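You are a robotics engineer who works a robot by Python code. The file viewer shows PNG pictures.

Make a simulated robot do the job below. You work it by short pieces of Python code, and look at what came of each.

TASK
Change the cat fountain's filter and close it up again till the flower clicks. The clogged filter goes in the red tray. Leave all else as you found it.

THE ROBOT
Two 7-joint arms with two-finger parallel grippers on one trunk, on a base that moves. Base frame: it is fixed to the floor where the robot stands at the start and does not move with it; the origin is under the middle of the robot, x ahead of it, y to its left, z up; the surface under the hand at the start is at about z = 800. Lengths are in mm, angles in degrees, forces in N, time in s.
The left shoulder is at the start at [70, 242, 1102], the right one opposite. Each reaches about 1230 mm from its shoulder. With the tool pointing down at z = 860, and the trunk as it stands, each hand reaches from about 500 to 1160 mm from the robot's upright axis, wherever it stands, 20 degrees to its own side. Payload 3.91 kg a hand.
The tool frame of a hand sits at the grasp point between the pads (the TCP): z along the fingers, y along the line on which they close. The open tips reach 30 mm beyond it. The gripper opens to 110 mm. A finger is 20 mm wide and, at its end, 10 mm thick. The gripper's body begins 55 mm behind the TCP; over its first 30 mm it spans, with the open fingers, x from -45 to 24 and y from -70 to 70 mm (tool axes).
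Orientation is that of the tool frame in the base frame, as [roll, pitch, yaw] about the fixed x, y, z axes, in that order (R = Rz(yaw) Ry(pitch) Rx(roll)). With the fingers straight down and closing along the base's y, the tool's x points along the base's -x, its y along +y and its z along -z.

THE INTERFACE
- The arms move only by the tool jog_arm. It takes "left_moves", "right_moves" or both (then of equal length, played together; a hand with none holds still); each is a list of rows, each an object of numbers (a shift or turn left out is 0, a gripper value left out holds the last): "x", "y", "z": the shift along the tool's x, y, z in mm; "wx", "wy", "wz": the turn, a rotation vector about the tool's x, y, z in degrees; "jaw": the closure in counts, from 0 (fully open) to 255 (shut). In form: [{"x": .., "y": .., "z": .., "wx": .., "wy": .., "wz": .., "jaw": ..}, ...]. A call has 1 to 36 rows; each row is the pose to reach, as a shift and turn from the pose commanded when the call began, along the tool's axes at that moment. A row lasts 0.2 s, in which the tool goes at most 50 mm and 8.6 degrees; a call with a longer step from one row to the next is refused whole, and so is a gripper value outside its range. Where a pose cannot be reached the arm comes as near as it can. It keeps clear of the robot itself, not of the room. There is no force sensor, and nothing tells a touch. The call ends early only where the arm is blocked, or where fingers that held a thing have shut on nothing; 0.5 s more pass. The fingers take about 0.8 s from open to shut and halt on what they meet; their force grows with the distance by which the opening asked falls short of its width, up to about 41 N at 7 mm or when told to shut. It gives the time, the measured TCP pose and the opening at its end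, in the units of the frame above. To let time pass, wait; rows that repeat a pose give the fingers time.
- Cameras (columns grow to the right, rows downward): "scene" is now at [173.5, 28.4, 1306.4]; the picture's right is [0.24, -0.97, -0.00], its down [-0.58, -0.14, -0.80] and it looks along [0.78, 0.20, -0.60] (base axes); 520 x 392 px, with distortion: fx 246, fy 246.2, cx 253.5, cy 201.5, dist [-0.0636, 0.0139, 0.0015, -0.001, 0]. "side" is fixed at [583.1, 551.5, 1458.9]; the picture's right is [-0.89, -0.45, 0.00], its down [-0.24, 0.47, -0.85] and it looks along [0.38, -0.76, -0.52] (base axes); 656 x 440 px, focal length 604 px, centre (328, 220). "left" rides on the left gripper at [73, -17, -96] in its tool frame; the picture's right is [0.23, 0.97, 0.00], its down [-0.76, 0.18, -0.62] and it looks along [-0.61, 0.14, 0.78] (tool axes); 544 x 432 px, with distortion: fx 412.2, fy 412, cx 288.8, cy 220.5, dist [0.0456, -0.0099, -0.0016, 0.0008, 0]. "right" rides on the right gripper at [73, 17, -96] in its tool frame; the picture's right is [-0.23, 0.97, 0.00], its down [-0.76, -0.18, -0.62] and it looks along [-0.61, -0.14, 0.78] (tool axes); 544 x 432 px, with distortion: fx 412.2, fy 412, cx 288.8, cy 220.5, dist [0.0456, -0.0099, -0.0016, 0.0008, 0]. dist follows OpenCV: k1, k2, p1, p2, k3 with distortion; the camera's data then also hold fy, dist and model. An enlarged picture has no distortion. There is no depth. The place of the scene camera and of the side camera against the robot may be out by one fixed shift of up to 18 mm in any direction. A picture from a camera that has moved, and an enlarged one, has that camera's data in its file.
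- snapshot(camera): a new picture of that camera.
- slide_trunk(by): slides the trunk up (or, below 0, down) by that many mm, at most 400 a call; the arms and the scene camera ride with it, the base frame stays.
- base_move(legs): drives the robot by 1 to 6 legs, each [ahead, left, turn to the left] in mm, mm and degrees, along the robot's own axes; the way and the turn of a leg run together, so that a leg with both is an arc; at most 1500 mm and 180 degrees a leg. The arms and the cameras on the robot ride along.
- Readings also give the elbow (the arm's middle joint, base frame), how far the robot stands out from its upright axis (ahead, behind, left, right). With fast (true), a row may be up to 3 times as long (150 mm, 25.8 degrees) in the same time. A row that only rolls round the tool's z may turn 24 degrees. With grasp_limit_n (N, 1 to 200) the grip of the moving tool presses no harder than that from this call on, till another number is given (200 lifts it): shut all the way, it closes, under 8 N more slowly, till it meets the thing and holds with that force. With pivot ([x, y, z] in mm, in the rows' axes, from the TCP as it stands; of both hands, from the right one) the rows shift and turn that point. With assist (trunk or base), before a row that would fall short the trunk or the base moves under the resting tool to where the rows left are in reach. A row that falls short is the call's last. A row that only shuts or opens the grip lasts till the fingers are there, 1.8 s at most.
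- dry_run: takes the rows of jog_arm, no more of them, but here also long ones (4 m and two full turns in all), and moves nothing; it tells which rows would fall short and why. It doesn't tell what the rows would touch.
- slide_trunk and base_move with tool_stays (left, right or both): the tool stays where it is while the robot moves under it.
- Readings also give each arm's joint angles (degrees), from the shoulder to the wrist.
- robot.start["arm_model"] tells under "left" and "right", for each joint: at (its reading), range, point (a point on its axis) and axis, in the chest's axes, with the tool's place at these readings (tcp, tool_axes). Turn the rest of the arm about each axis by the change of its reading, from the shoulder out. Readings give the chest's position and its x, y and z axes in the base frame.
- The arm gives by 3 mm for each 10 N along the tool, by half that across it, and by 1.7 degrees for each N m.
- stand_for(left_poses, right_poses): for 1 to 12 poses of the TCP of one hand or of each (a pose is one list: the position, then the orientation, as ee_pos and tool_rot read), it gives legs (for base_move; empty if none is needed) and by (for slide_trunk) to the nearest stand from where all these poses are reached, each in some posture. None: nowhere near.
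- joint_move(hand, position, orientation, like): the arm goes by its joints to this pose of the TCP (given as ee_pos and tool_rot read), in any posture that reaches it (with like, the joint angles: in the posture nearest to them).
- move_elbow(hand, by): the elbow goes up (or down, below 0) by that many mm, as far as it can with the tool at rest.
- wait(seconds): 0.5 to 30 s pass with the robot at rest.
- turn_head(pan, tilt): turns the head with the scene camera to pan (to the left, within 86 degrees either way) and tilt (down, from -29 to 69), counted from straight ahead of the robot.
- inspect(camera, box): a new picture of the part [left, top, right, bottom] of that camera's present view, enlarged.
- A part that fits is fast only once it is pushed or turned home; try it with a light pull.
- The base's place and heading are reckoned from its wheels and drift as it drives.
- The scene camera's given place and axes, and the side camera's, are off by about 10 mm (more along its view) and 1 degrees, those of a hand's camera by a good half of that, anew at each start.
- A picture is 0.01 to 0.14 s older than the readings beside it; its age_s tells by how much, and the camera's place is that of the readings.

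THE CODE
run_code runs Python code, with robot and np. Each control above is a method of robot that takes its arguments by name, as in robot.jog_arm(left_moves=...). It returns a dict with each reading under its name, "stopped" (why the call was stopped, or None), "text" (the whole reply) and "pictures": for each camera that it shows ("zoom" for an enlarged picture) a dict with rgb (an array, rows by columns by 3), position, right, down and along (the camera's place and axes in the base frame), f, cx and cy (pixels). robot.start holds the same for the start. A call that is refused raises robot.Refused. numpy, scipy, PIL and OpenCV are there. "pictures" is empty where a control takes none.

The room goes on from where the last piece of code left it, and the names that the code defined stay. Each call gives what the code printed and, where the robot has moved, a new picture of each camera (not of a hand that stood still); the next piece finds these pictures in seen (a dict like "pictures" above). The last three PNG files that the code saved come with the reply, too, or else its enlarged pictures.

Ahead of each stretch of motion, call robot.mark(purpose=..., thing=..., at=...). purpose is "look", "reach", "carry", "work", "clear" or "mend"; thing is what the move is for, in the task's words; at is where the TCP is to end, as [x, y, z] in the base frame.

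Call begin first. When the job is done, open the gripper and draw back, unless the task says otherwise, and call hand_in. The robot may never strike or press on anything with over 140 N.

Request:
begin()

```text
The code runs in /workdir/runs/start0.
time: 0.0
left_ee_pos: [594.1, 242.4, 1006.2]
left_tool_rot: [-179.9, 0.1, 180.0]
left_finger_gap: 110.1
left_joint angles: [68.2, 53.4, -51.0, 128.3, -87.8, 114.3, -109.2]
left_elbow: [399.7, 657.2, 995.2]
right_ee_pos: [847.8, -263.9, 1040.6]
right_tool_rot: [-180.0, 0.0, -180.0]
right_finger_gap: 110.0
right_joint angles: [82.1, 42.1, -63.4, 91.8, -96.0, 111.0, -132.9]
right_elbow: [491.4, -581.8, 1060.0]
trunk travel left (down, up): [-547.0, 393.0]
robot x, y, heading: [-0.6, -1.6, -0.2]
stands out: [913.0, 270.0, 752.0, 678.0]
chest position: [11.0, -0.3, 1101.7]
chest axes: [[1.0, 0.0, -0.0097], [0.0, 1.0, -0.0003], [0.0097, 0.0003, 1.0]]
head pan, tilt: [14.1, 36.0]
at 0 s; pictures: scene, right, left, side
```

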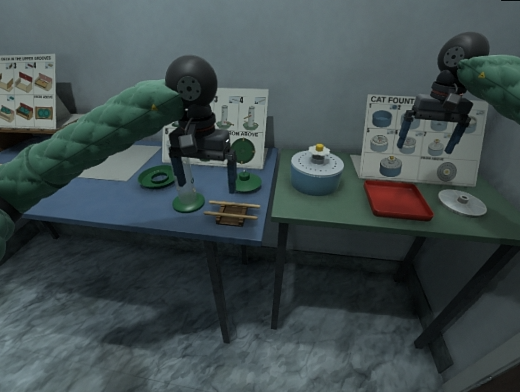

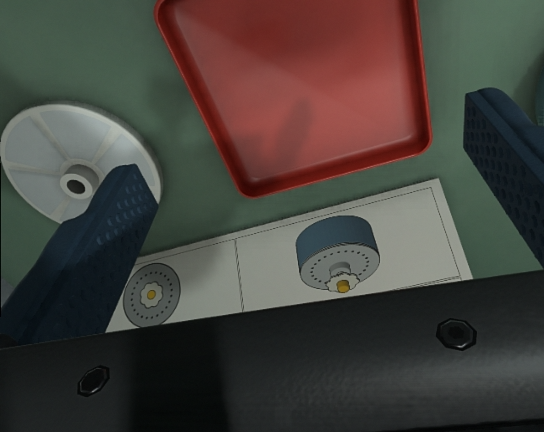

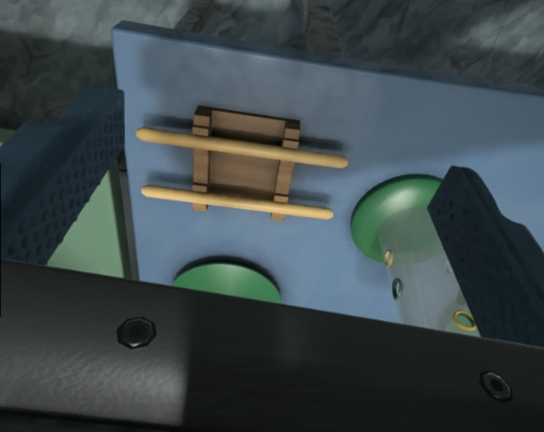

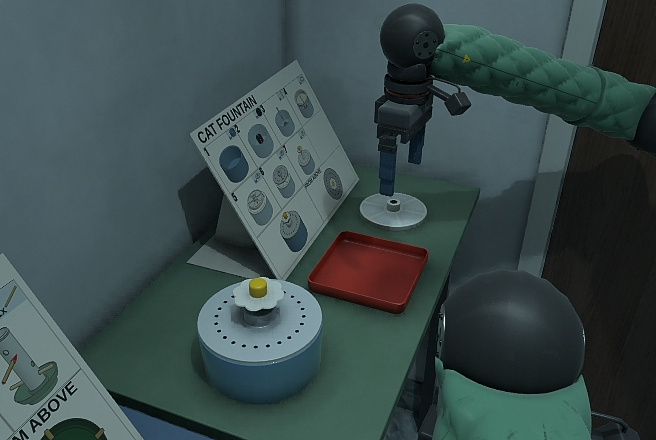

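```python
from PIL import Image
import cv2, json
def save(p,name):
    Image.fromarray(np.asarray(p['rgb']).astype(np.uint8)).save(name)
r=robot.inspect(camera='side',box=[180,50,380,290]); save(r['pictures']['zoom'],'a.png'); print(r['text'])
r=robot.inspect(camera='side',box=[180,260,340,410]); save(r['pictures']['zoom'],'b.png'); zs1=r['pictures']['zoom']
r=robot.inspect(camera='scene',box=[355,85,495,195]); save(r['pictures']['zoom'],'c.png')
print({k:v for k,v in r['pictures']['zoom'].items() if k!='rgb'})
print(robot.start.keys()); print(robot.start['arm_model'])
```

```text
1.83 times; it has an f, cx and cy of its own
{'position': array([ 173.5,   28.4, 1306.4]), 'right': array([ 0.2443, -0.9697, -0.002 ]), 'down': array([-0.5779, -0.1439, -0.8033]), 'along': array([ 0.7787,  0.1974, -0.5955]), 'f': 814.2, 'cx': -337.8, 'cy': 413.5, 'age_s': 0.036}
dict_keys(['stopped', 'text', 'time', 'left_ee_pos', 'left_tool_rot', 'left_finger_gap', 'left_joint angles', 'left_elbow', 'right_ee_pos', 'right_tool_rot', 'right_finger_gap', 'right_joint angles', 'right_elbow', 'trunk travel left (down, up)', 'robot x, y, heading', 'stands out', 'chest position', 'chest axes', 'head pan, tilt', 'pictures', 'arm_model'])
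{'left': {'at': [68.15, 53.36, -51.04, 128.26, -87.84, 114.28, -109.17], 'range': [[-66.0, 170.0], [-23.0, 147.0], [-147.0, 147.0], [2.0, 144.0], [-164.0, 164.0], [-115.0, 115.0], [-172.0, 172.0]], 'point': [[59.3, 155.5, 1.4], [59.3, 242.1, 1.4], [149.6, 372.3, -33.7], [390.1, 658.9, -102.3], [471.5, 534.0, -33.9], [570.4, 241.6, 107.3], [571.5, 241.6, 52.3]], 'axis': [[0.0, -1.0, -0.0003], [0.3632, -0.0003, 0.9317], [-0.556, -0.8025, 0.2165], [0.1876, -0.3749, -0.9079], [-0.2915, 0.8614, -0.416], [0.9444, 0.3284, 0.0181], [-0.0189, -0.0009, 0.9998]], 'slides': [False, False, False, False, False, False, False], 'tcp': [574.0, 241.8, -82.7], 'tool_axes': [[-0.9998, 0.0, -0.0189], [0.0, 1.0, 0.0009], [0.0189, 0.0009, -0.9998]]}, 'right': {'at': [82.1, 42.12, -63.38, 91.75, -96.02, 111.01, -132.91], 'range': [[-66.0, 170.0], [-23.0, 147.0], [-147.0, 147.0], [2.0, 144.0], [-164.0, 164.0], [-115.0, 115.0], [-172.0, 172.0]], 'point': [[59.3, -156.2, 1.3], [59.3, -242.9, 1.2], [178.7, -351.7, -14.2], [481.4, -580.9, -36.5], [609.9, -495.9, 19.6], [823.5, -264.0, 145.4], [824.5, -264.0, 90.4]], 'axis': [[0.0, -1.0, -0.0003], [-0.1279, 0.0003, -0.9918], [0.7357, -0.6706, -0.0951], [-0.1837, -0.3326, 0.925], [0.6291, 0.6832, 0.3706], [-0.7319, 0.6813, -0.0136], [0.0188, 0.0002, -0.9998]], 'slides': [False, False, False, False, False, False, False], 'tcp': [827.1, -263.9, -44.6], 'tool_axes': [[-0.9998, 0.0006, -0.0188], [0.0006, 1.0, 0.0002], [0.0188, 0.0002, -0.9998]]}}
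at 0 s; pictures: a.png, b.png, c.png
```

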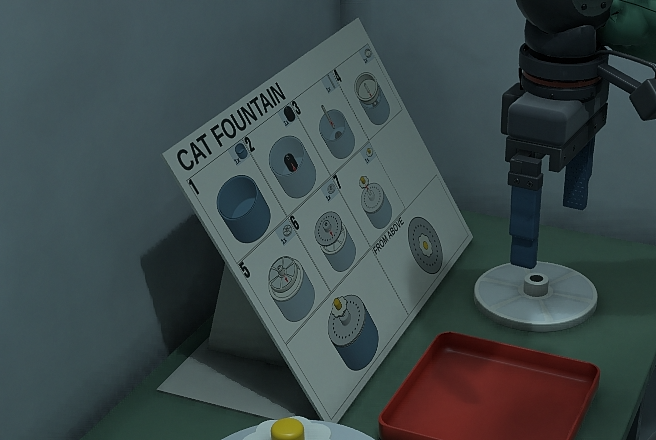

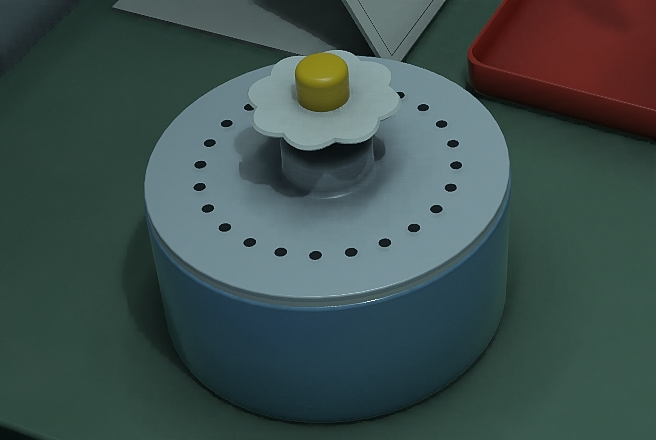

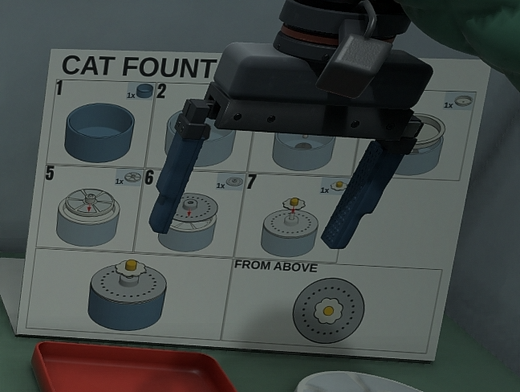

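```python
def zoom(cam,box,name=None,gain=1.0,up=1):
    r=robot.inspect(camera=cam,box=box); p=r['pictures']['zoom']
    if name:
        im=np.clip(np.asarray(p['rgb']).astype(float)*gain,0,255).astype(np.uint8)
        if up!=1: im=cv2.resize(im,None,fx=up,fy=up,interpolation=cv2.INTER_CUBIC)
        Image.fromarray(im).save(name)
    return p
zoom('side',[235,80,330,165],'a.png',1.8,1.6)
zoom('side',[230,135,330,230],'b.png',1.8,1.6)
zoom('scene',[362,125,452,162],'c.png',1.8,2)
```

```text
at 0 s; pictures: a.png, b.png, c.png
```

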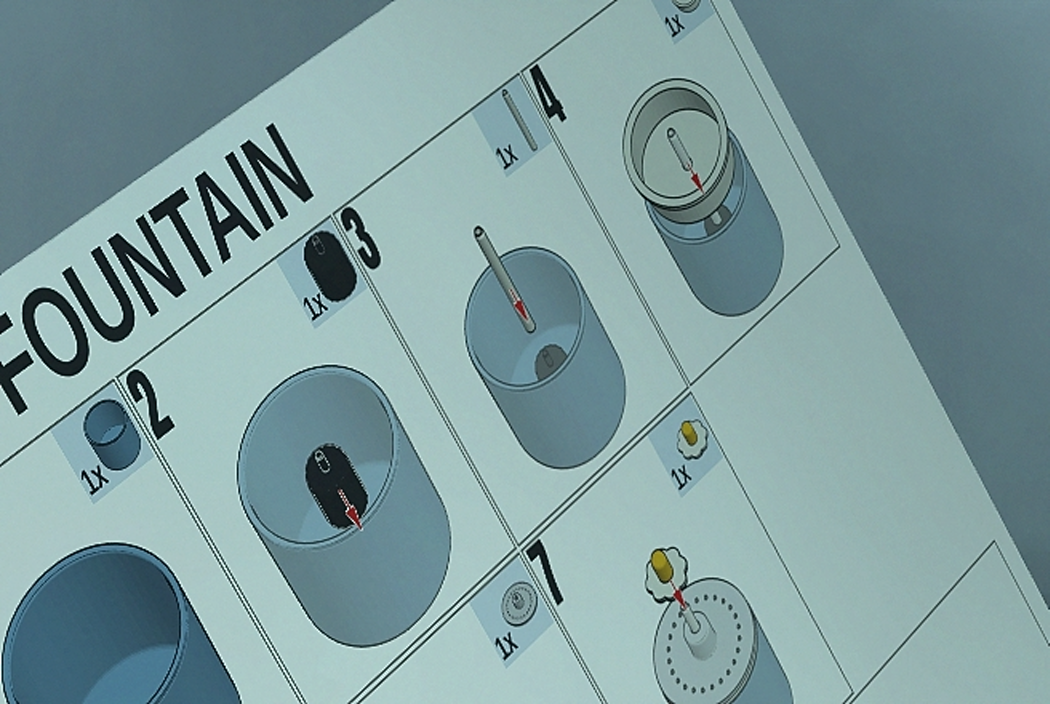

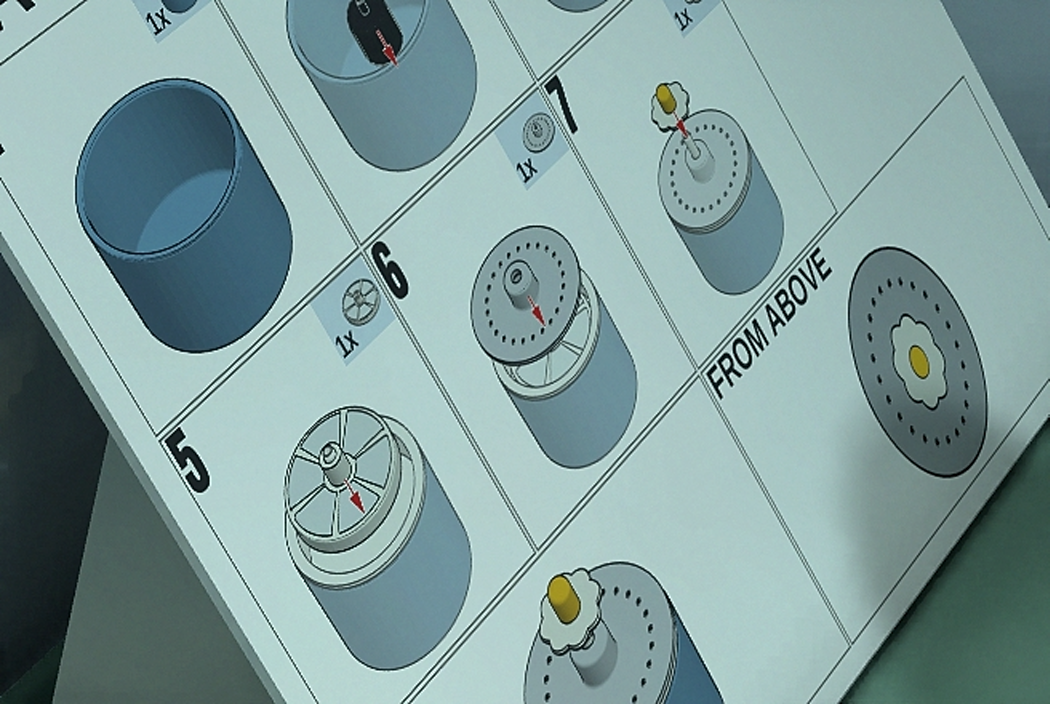

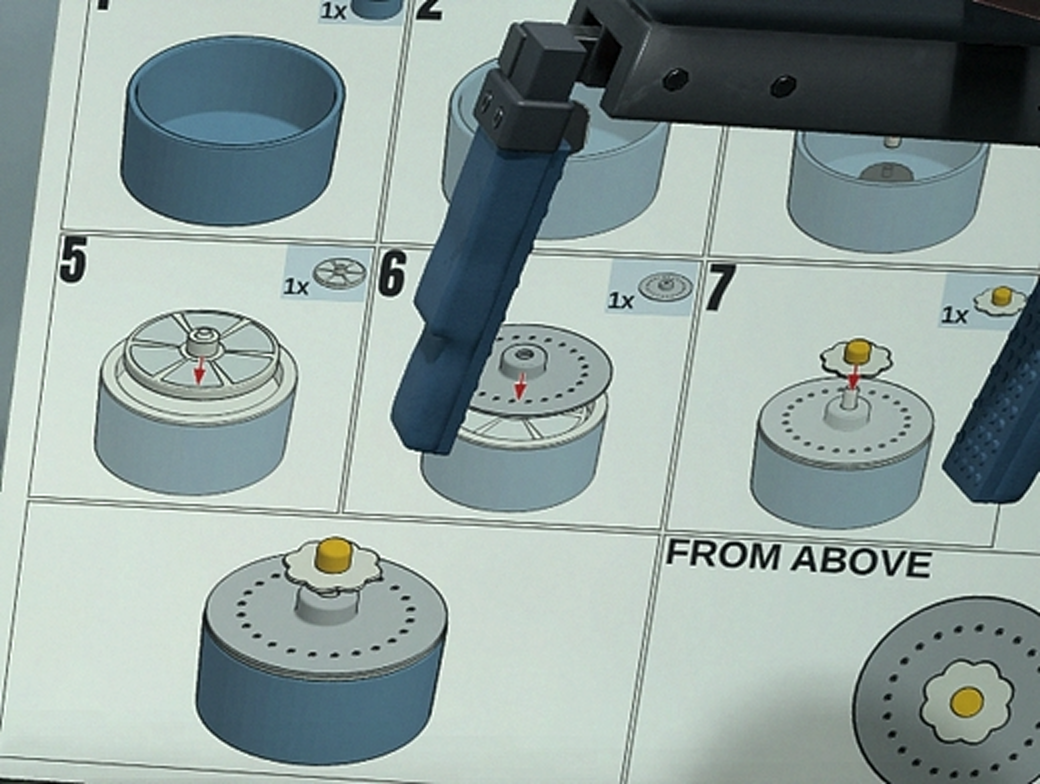

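```python
Z={}
Z['scF']=zoom('scene',[277,137,357,197],'a.png',1.6,2)
Z['scN']=zoom('scene',[425,175,505,235],'b.png',1.6,2)
Z['siN']=zoom('side',[340,175,450,249],'c.png',1.6,2)
for k,p in Z.items(): print(k,{a:b for a,b in p.items() if a!='rgb'},p['rgb'].shape)
for k,p in robot.start['pictures'].items(): print(k,{a:b for a,b in p.items() if a!='rgb'},p['rgb'].shape)
print({a:b for a,b in zs1.items() if a!='rgb'})
```

```text
scF {'position': array([ 173.5,   28.4, 1306.4]), 'right': array([ 0.2443, -0.9697, -0.002 ]), 'down': array([-0.5779, -0.1439, -0.8033]), 'along': array([ 0.7787,  0.1974, -0.5955]), 'f': 1563.1, 'cx': -149.4, 'cy': 418.4, 'age_s': 0.036} (392, 520, 3)
scN {'position': array([ 173.5,   28.4, 1306.4]), 'right': array([ 0.2443, -0.9697, -0.002 ]), 'down': array([-0.5779, -0.1439, -0.8033]), 'along': array([ 0.7787,  0.1974, -0.5955]), 'f': 1414.4, 'cx': -1018.0, 'cy': 177.2, 'age_s': 0.036} (392, 520, 3)
siN {'position': array([ 583.1,  551.5, 1458.9]), 'right': array([-0.8929, -0.4503,  0.    ]), 'down': array([-0.2361,  0.4681, -0.8515]), 'along': array([ 0.3835, -0.7603, -0.5243]), 'f': 3594.0, 'cx': -70.4, 'cy': 267.6, 'age_s': 0.032} (440, 656, 3)
scene {'position': array([ 173.5,   28.4, 1306.4]), 'right': array([ 0.2443, -0.9697, -0.002 ]), 'down': array([-0.5779, -0.1439, -0.8033]), 'along': array([ 0.7787,  0.1974, -0.5955]), 'f': 246.0, 'cx': 253.5, 'cy': 201.5, 'fy': 246.2, 'dist': array([-0.0636,  0.0139,  0.0015, -0.001 ,  0.    ]), 'model': 'radial', 'age_s': 0.036} (392, 520, 3)
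right {'position': array([ 774.9, -246.4, 1134.9]), 'right': array([ 2.269e-01,  9.739e-01, -2.000e-04]), 'down': array([ 0.7618, -0.1773,  0.6231]), 'along': array([ 0.6068, -0.1416, -0.7821]), 'f': 412.2, 'cx': 288.8, 'cy': 220.5, 'fy': 412.0, 'dist': array([ 0.0456, -0.0099, -0.0016,  0.0008,  0.    ]), 'model': 'radial', 'age_s': 0.045} (432, 544, 3)
left {'position': array([ 519.5,  225.1, 1101.6]), 'right': array([-2.276e-01,  9.737e-01,  9.000e-04]), 'down': array([0.7624, 0.1777, 0.6222]), 'along': array([ 0.6056,  0.1424, -0.7829]), 'f': 412.2, 'cx': 288.8, 'cy': 220.5, 'fy': 412.0, 'dist': array([ 0.0456, -0.0099, -0.0016,  0.0008,  0.    ]), 'model': 'radial', 'age_s': 0.033} (432, 544, 3)
side {'position': array([ 583.1,  551.5, 1458.9]), 'right': array([-0.8929, -0.4503,  0.    ]), 'down': array([-0.2361,  0.4681, -0.8515]), 'along': array([ 0.3835, -0.7603, -0.5243]), 'f': 604.4, 'cx': 328.0, 'cy': 220.0, 'age_s': 0.032} (440, 656, 3)
{'position': array([ 583.1,  551.5, 1458.9]), 'right': array([-0.8929, -0.4503,  0.    ]), 'down': array([-0.2361,  0.4681, -0.8515]), 'along': array([ 0.3835, -0.7603, -0.5243]), 'f': 1773.0, 'cx': 527.5, 'cy': -117.3, 'age_s': 0.032}
at 0 s; pictures: a.png, b.png, c.png
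```

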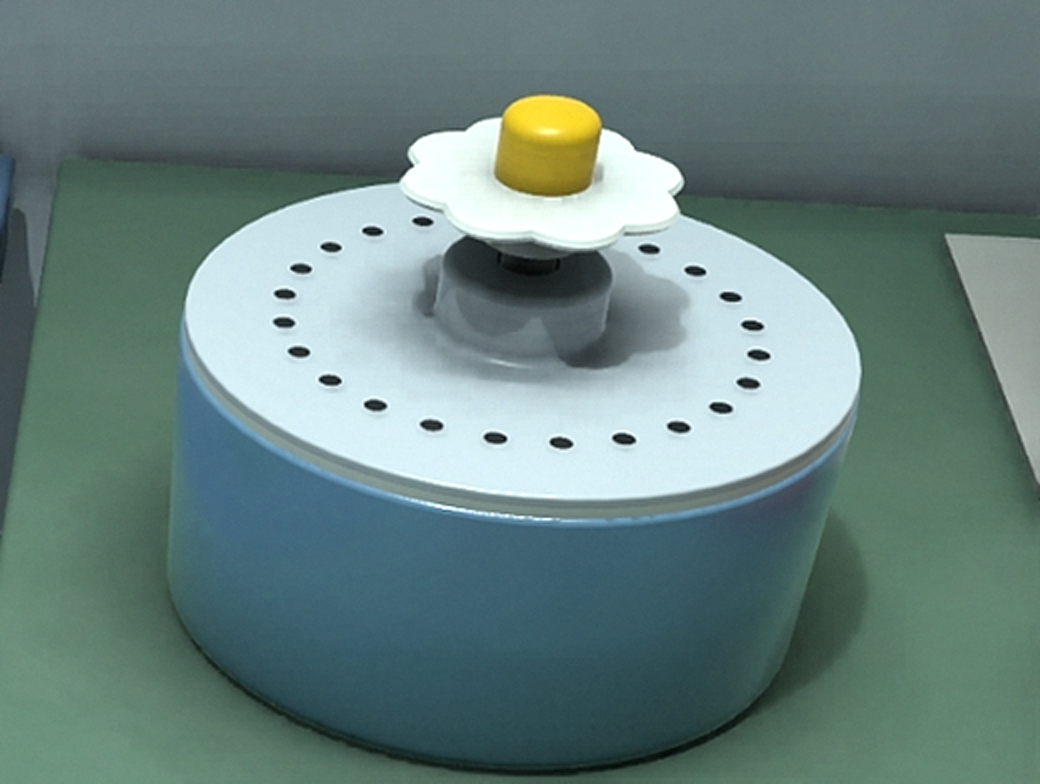

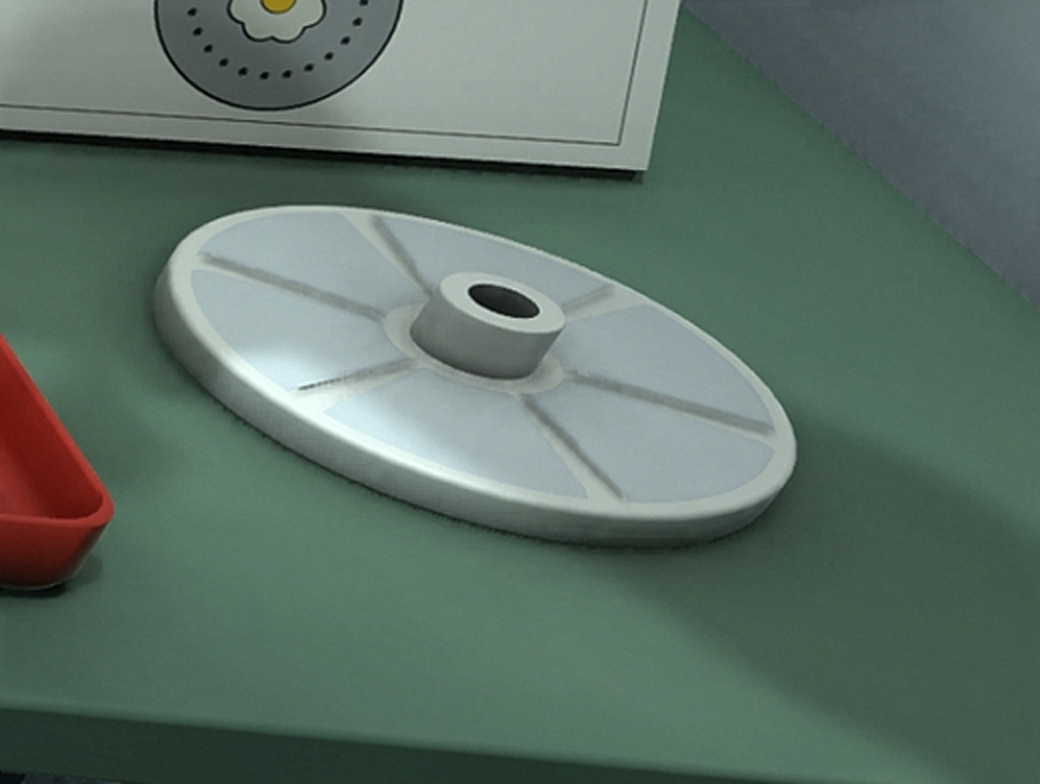

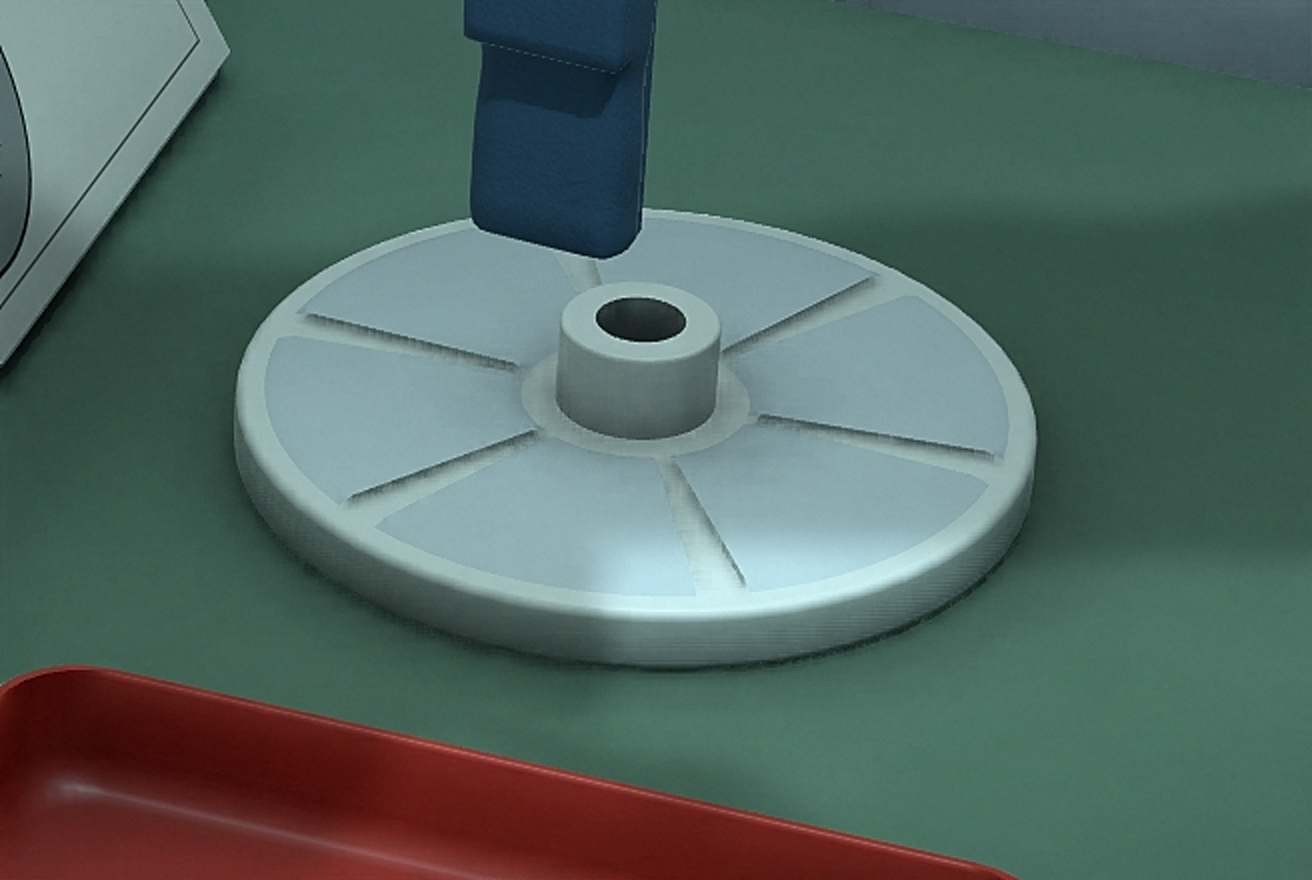

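```python
from scipy.spatial.transform import Rotation as Rot
from scipy.optimize import least_squares
np.set_printoptions(precision=2,suppress=True,linewidth=150)
def ray(p,u,v):
    if 'dist' in p and p.get('dist') is not None:
        K=np.array([[p['f'],0,p['cx']],[0,p.get('fy',p['f']),p['cy']],[0,0,1]])
        x,y=cv2.undistortPoints(np.array([[[u,v]]],float),K,np.array(p['dist']))[0,0]
    else: x=(u-p['cx'])/p['f']; y=(v-p['cy'])/p['f']
    d=np.array(p['right'])*x+np.array(p['down'])*y+np.array(p['along'])
    return np.array(p['position'],float),d/np.linalg.norm(d)
def onz(p,u,v,z):
    o,d=ray(p,u,v); return o+d*(z-o[2])/d[2]
def proj(p,X):
    X=np.atleast_2d(X)-np.array(p['position']); c=np.stack([X@np.array(p['right']),X@np.array(p['down']),X@np.array(p['along'])],1)
    if 'dist' in p:
        K=np.array([[p['f'],0,p['cx']],[0,p.get('fy',p['f']),p['cy']],[0,0,1]])
        return cv2.projectPoints(c,np.zeros(3),np.zeros(3),K,np.array(p['dist']))[0][:,0]
    return np.stack([p['cx']+p['f']*c[:,0]/c[:,2],p['cy']+p['f']*c[:,1]/c[:,2]],1)
def tri(*rs):
    A=np.zeros((3,3));b=np.zeros(3)
    for o,d in rs:
        M=np.eye(3)-np.outer(d,d);A+=M;b+=M@o
    X=np.linalg.solve(A,b)
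    return X,[round(float(np.linalg.norm(np.cross(X-o,d))),1) for o,d in rs]
P0=robot.start['pictures']
print('flower top',tri(ray(Z['scF'],551/2,115/2),ray(zs1,321.5,69)))
print('filter hub top',tri(ray(Z['scN'],503/2,300/2),ray(Z['siN'],641/2,319/2)))
print('filter hub top',tri(ray(Z['scN'],503/2,300/2),ray(Z['siN'],641/2,319/2),ray(P0['right'],76,186)))
print('filter hub top',tri(ray(Z['scN'],503/2,300/2),ray(P0['right'],76,186)))
print('filter hub top',tri(ray(Z['siN'],641/2,319/2),ray(P0['right'],76,186)))
Z['rN']=zoom('right',[0,80,180,240],'a.png',1.4,2)
Z['scG']=zoom('scene',[390,95,480,163],'b.png',2,2)
Z['siG']=zoom('side',[345,110,465,200],'c.png',2,2)
```

```text
flower top (array([964.82,   6.99, 964.8 ]), [10.3, 10.3])
filter hub top (array([ 953.17, -485.47,  844.82]), [12.2, 12.2])
filter hub top (array([ 934.47, -467.29,  852.58]), [17.8, 13.3, 13.6])
filter hub top (array([ 904.74, -447.58,  881.66]), [9.5, 9.5])
filter hub top (array([ 939.73, -473.68,  834.54]), [9.4, 9.4])
at 0 s; pictures: a.png, b.png, c.png
```

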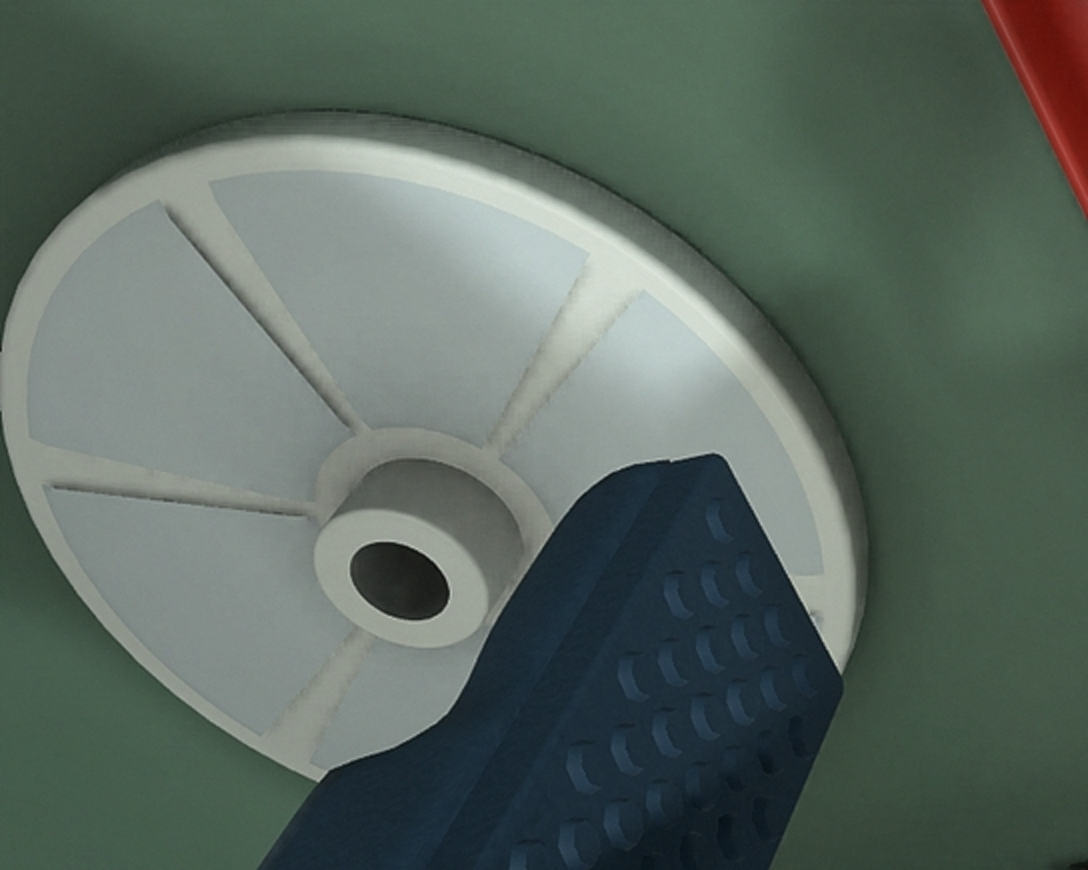

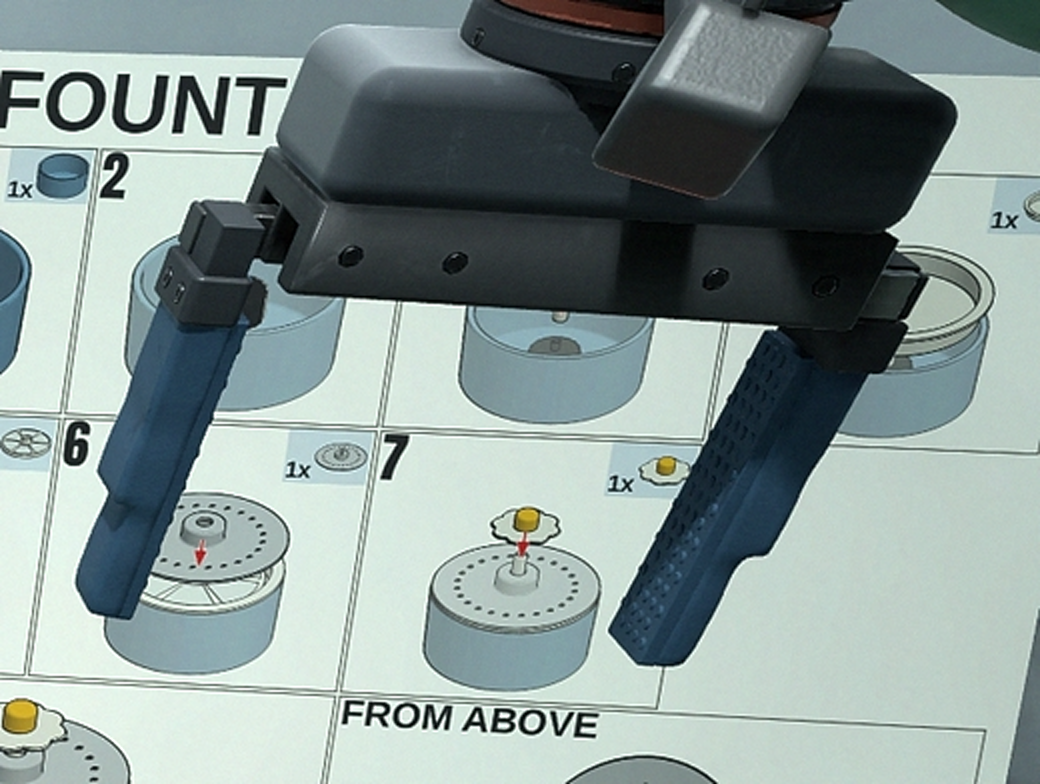

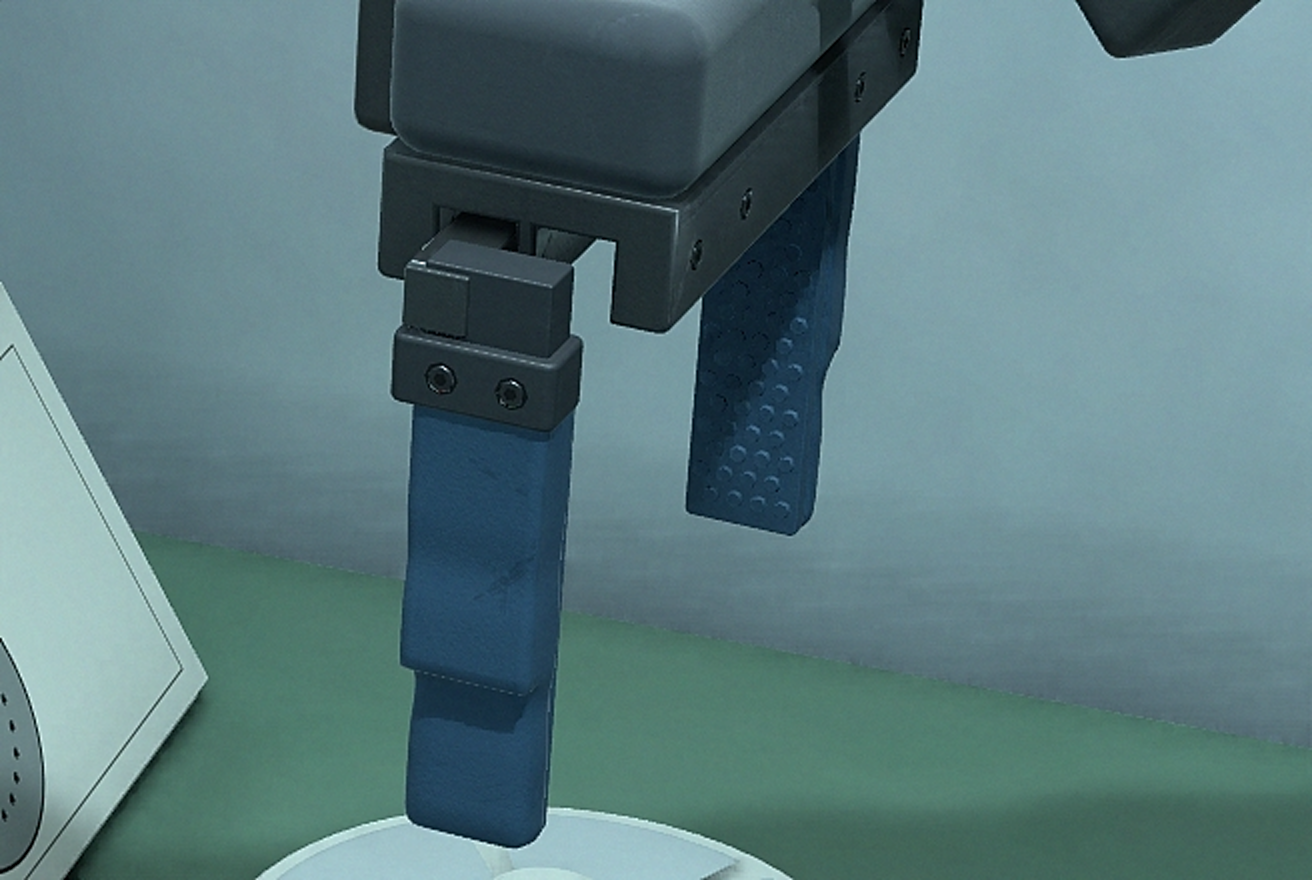

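```python
Z['rS']=zoom('right',[225,160,485,330],'a.png',1.6,2)
Z['scS']=zoom('scene',[355,145,435,195],'b.png',2,2)
Z['siS']=zoom('side',[245,155,375,290],'c.png',2,2)
def Rof(rot): return Rot.from_euler('xyz',rot,degrees=True).as_matrix()
S0=robot.start
Rr=Rof(S0['right_tool_rot']);pr=np.array(S0['right_ee_pos'])
tips=np.array([[10,55,30],[-10,55,30],[10,-55,30],[-10,-55,30]])
for k in ['scG','siG','rN']: print(k,proj(Z[k],pr+tips@Rr.T)*2)
print(proj(P0['right'],pr+tips@Rr.T))
```

```text
scG [[101.14 738.57]
 [ 83.67 704.78]
 [585.63 787.33]
 [555.79 751.21]]
siG [[649.31 852.71]
 [528.17 824.19]
 [880.93 565.45]
 [768.13 541.5 ]]
rN [[2436.96  134.53]
 [2433.73  430.31]
 [ 680.24  504.38]
 [ 812.44  742.52]]
[[451.77 104.42]
 [450.71 159.17]
 [128.39 172.88]
 [153.   216.64]]
at 0 s; pictures: a.png, b.png, c.png
```

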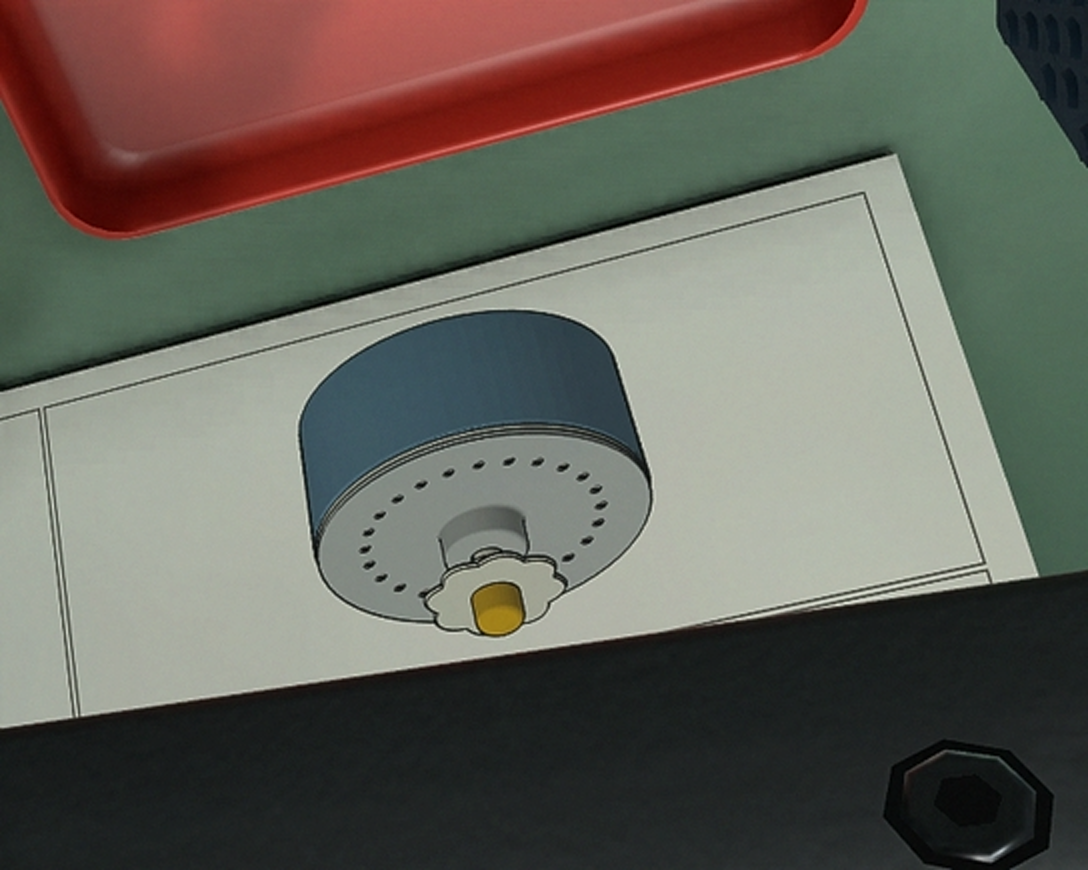

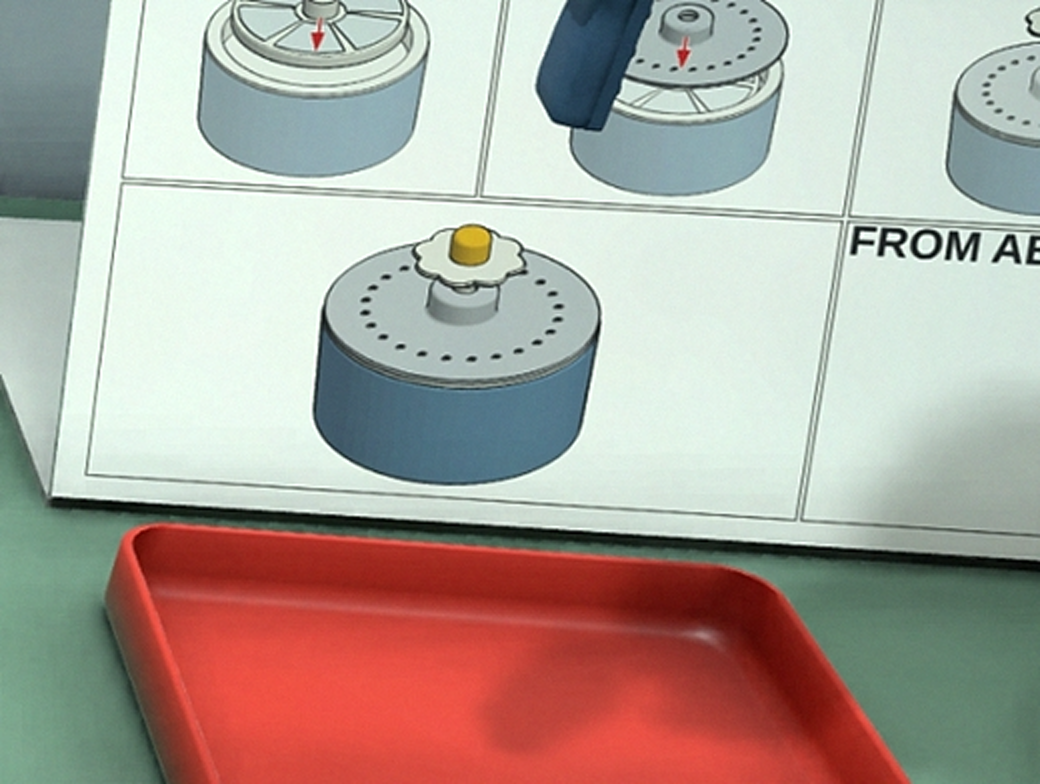

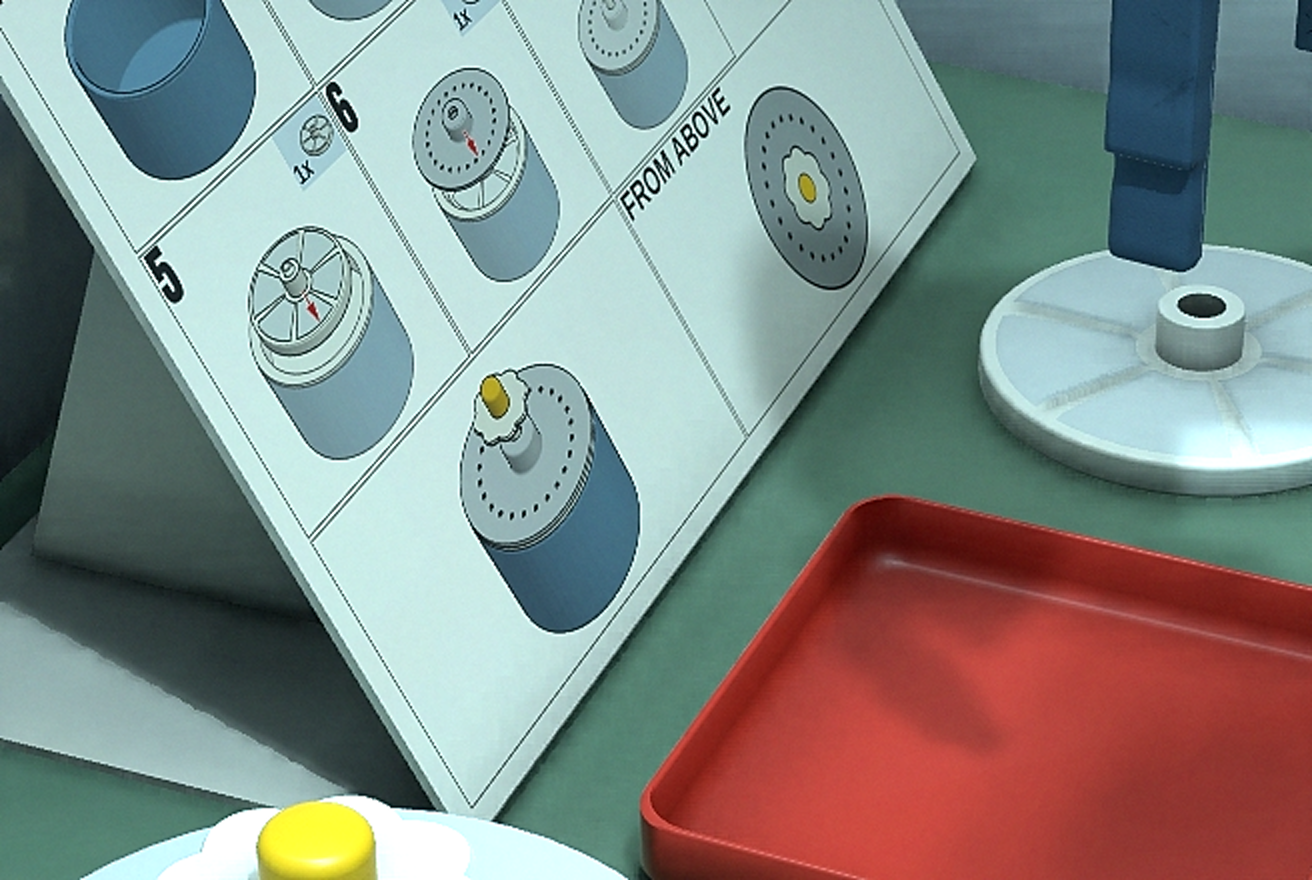

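```python
Z['scL']=zoom('scene',[155,120,255,200],'a.png',2,2)
Z['rT']=zoom('right',[400,60,544,200],'b.png',2,2)
Z['rS2']=zoom('right',[50,220,270,410],'c.png',2,2)
Rl=Rof(S0['left_tool_rot']);pl=np.array(S0['left_ee_pos'])
print(proj(Z['scL'],pl+tips@Rl.T)*2)
print(proj(Z['rT'],pr+tips@Rr.T)*2)
```

```text
[[329.98 753.23]
 [367.41 707.53]
 [764.5  819.2 ]
 [791.38 769.91]]
[[  422.52   275.84]
 [  418.83   614.29]
 [-1587.6    699.05]
 [-1436.33   971.54]]
at 0 s; pictures: a.png, b.png, c.png
```

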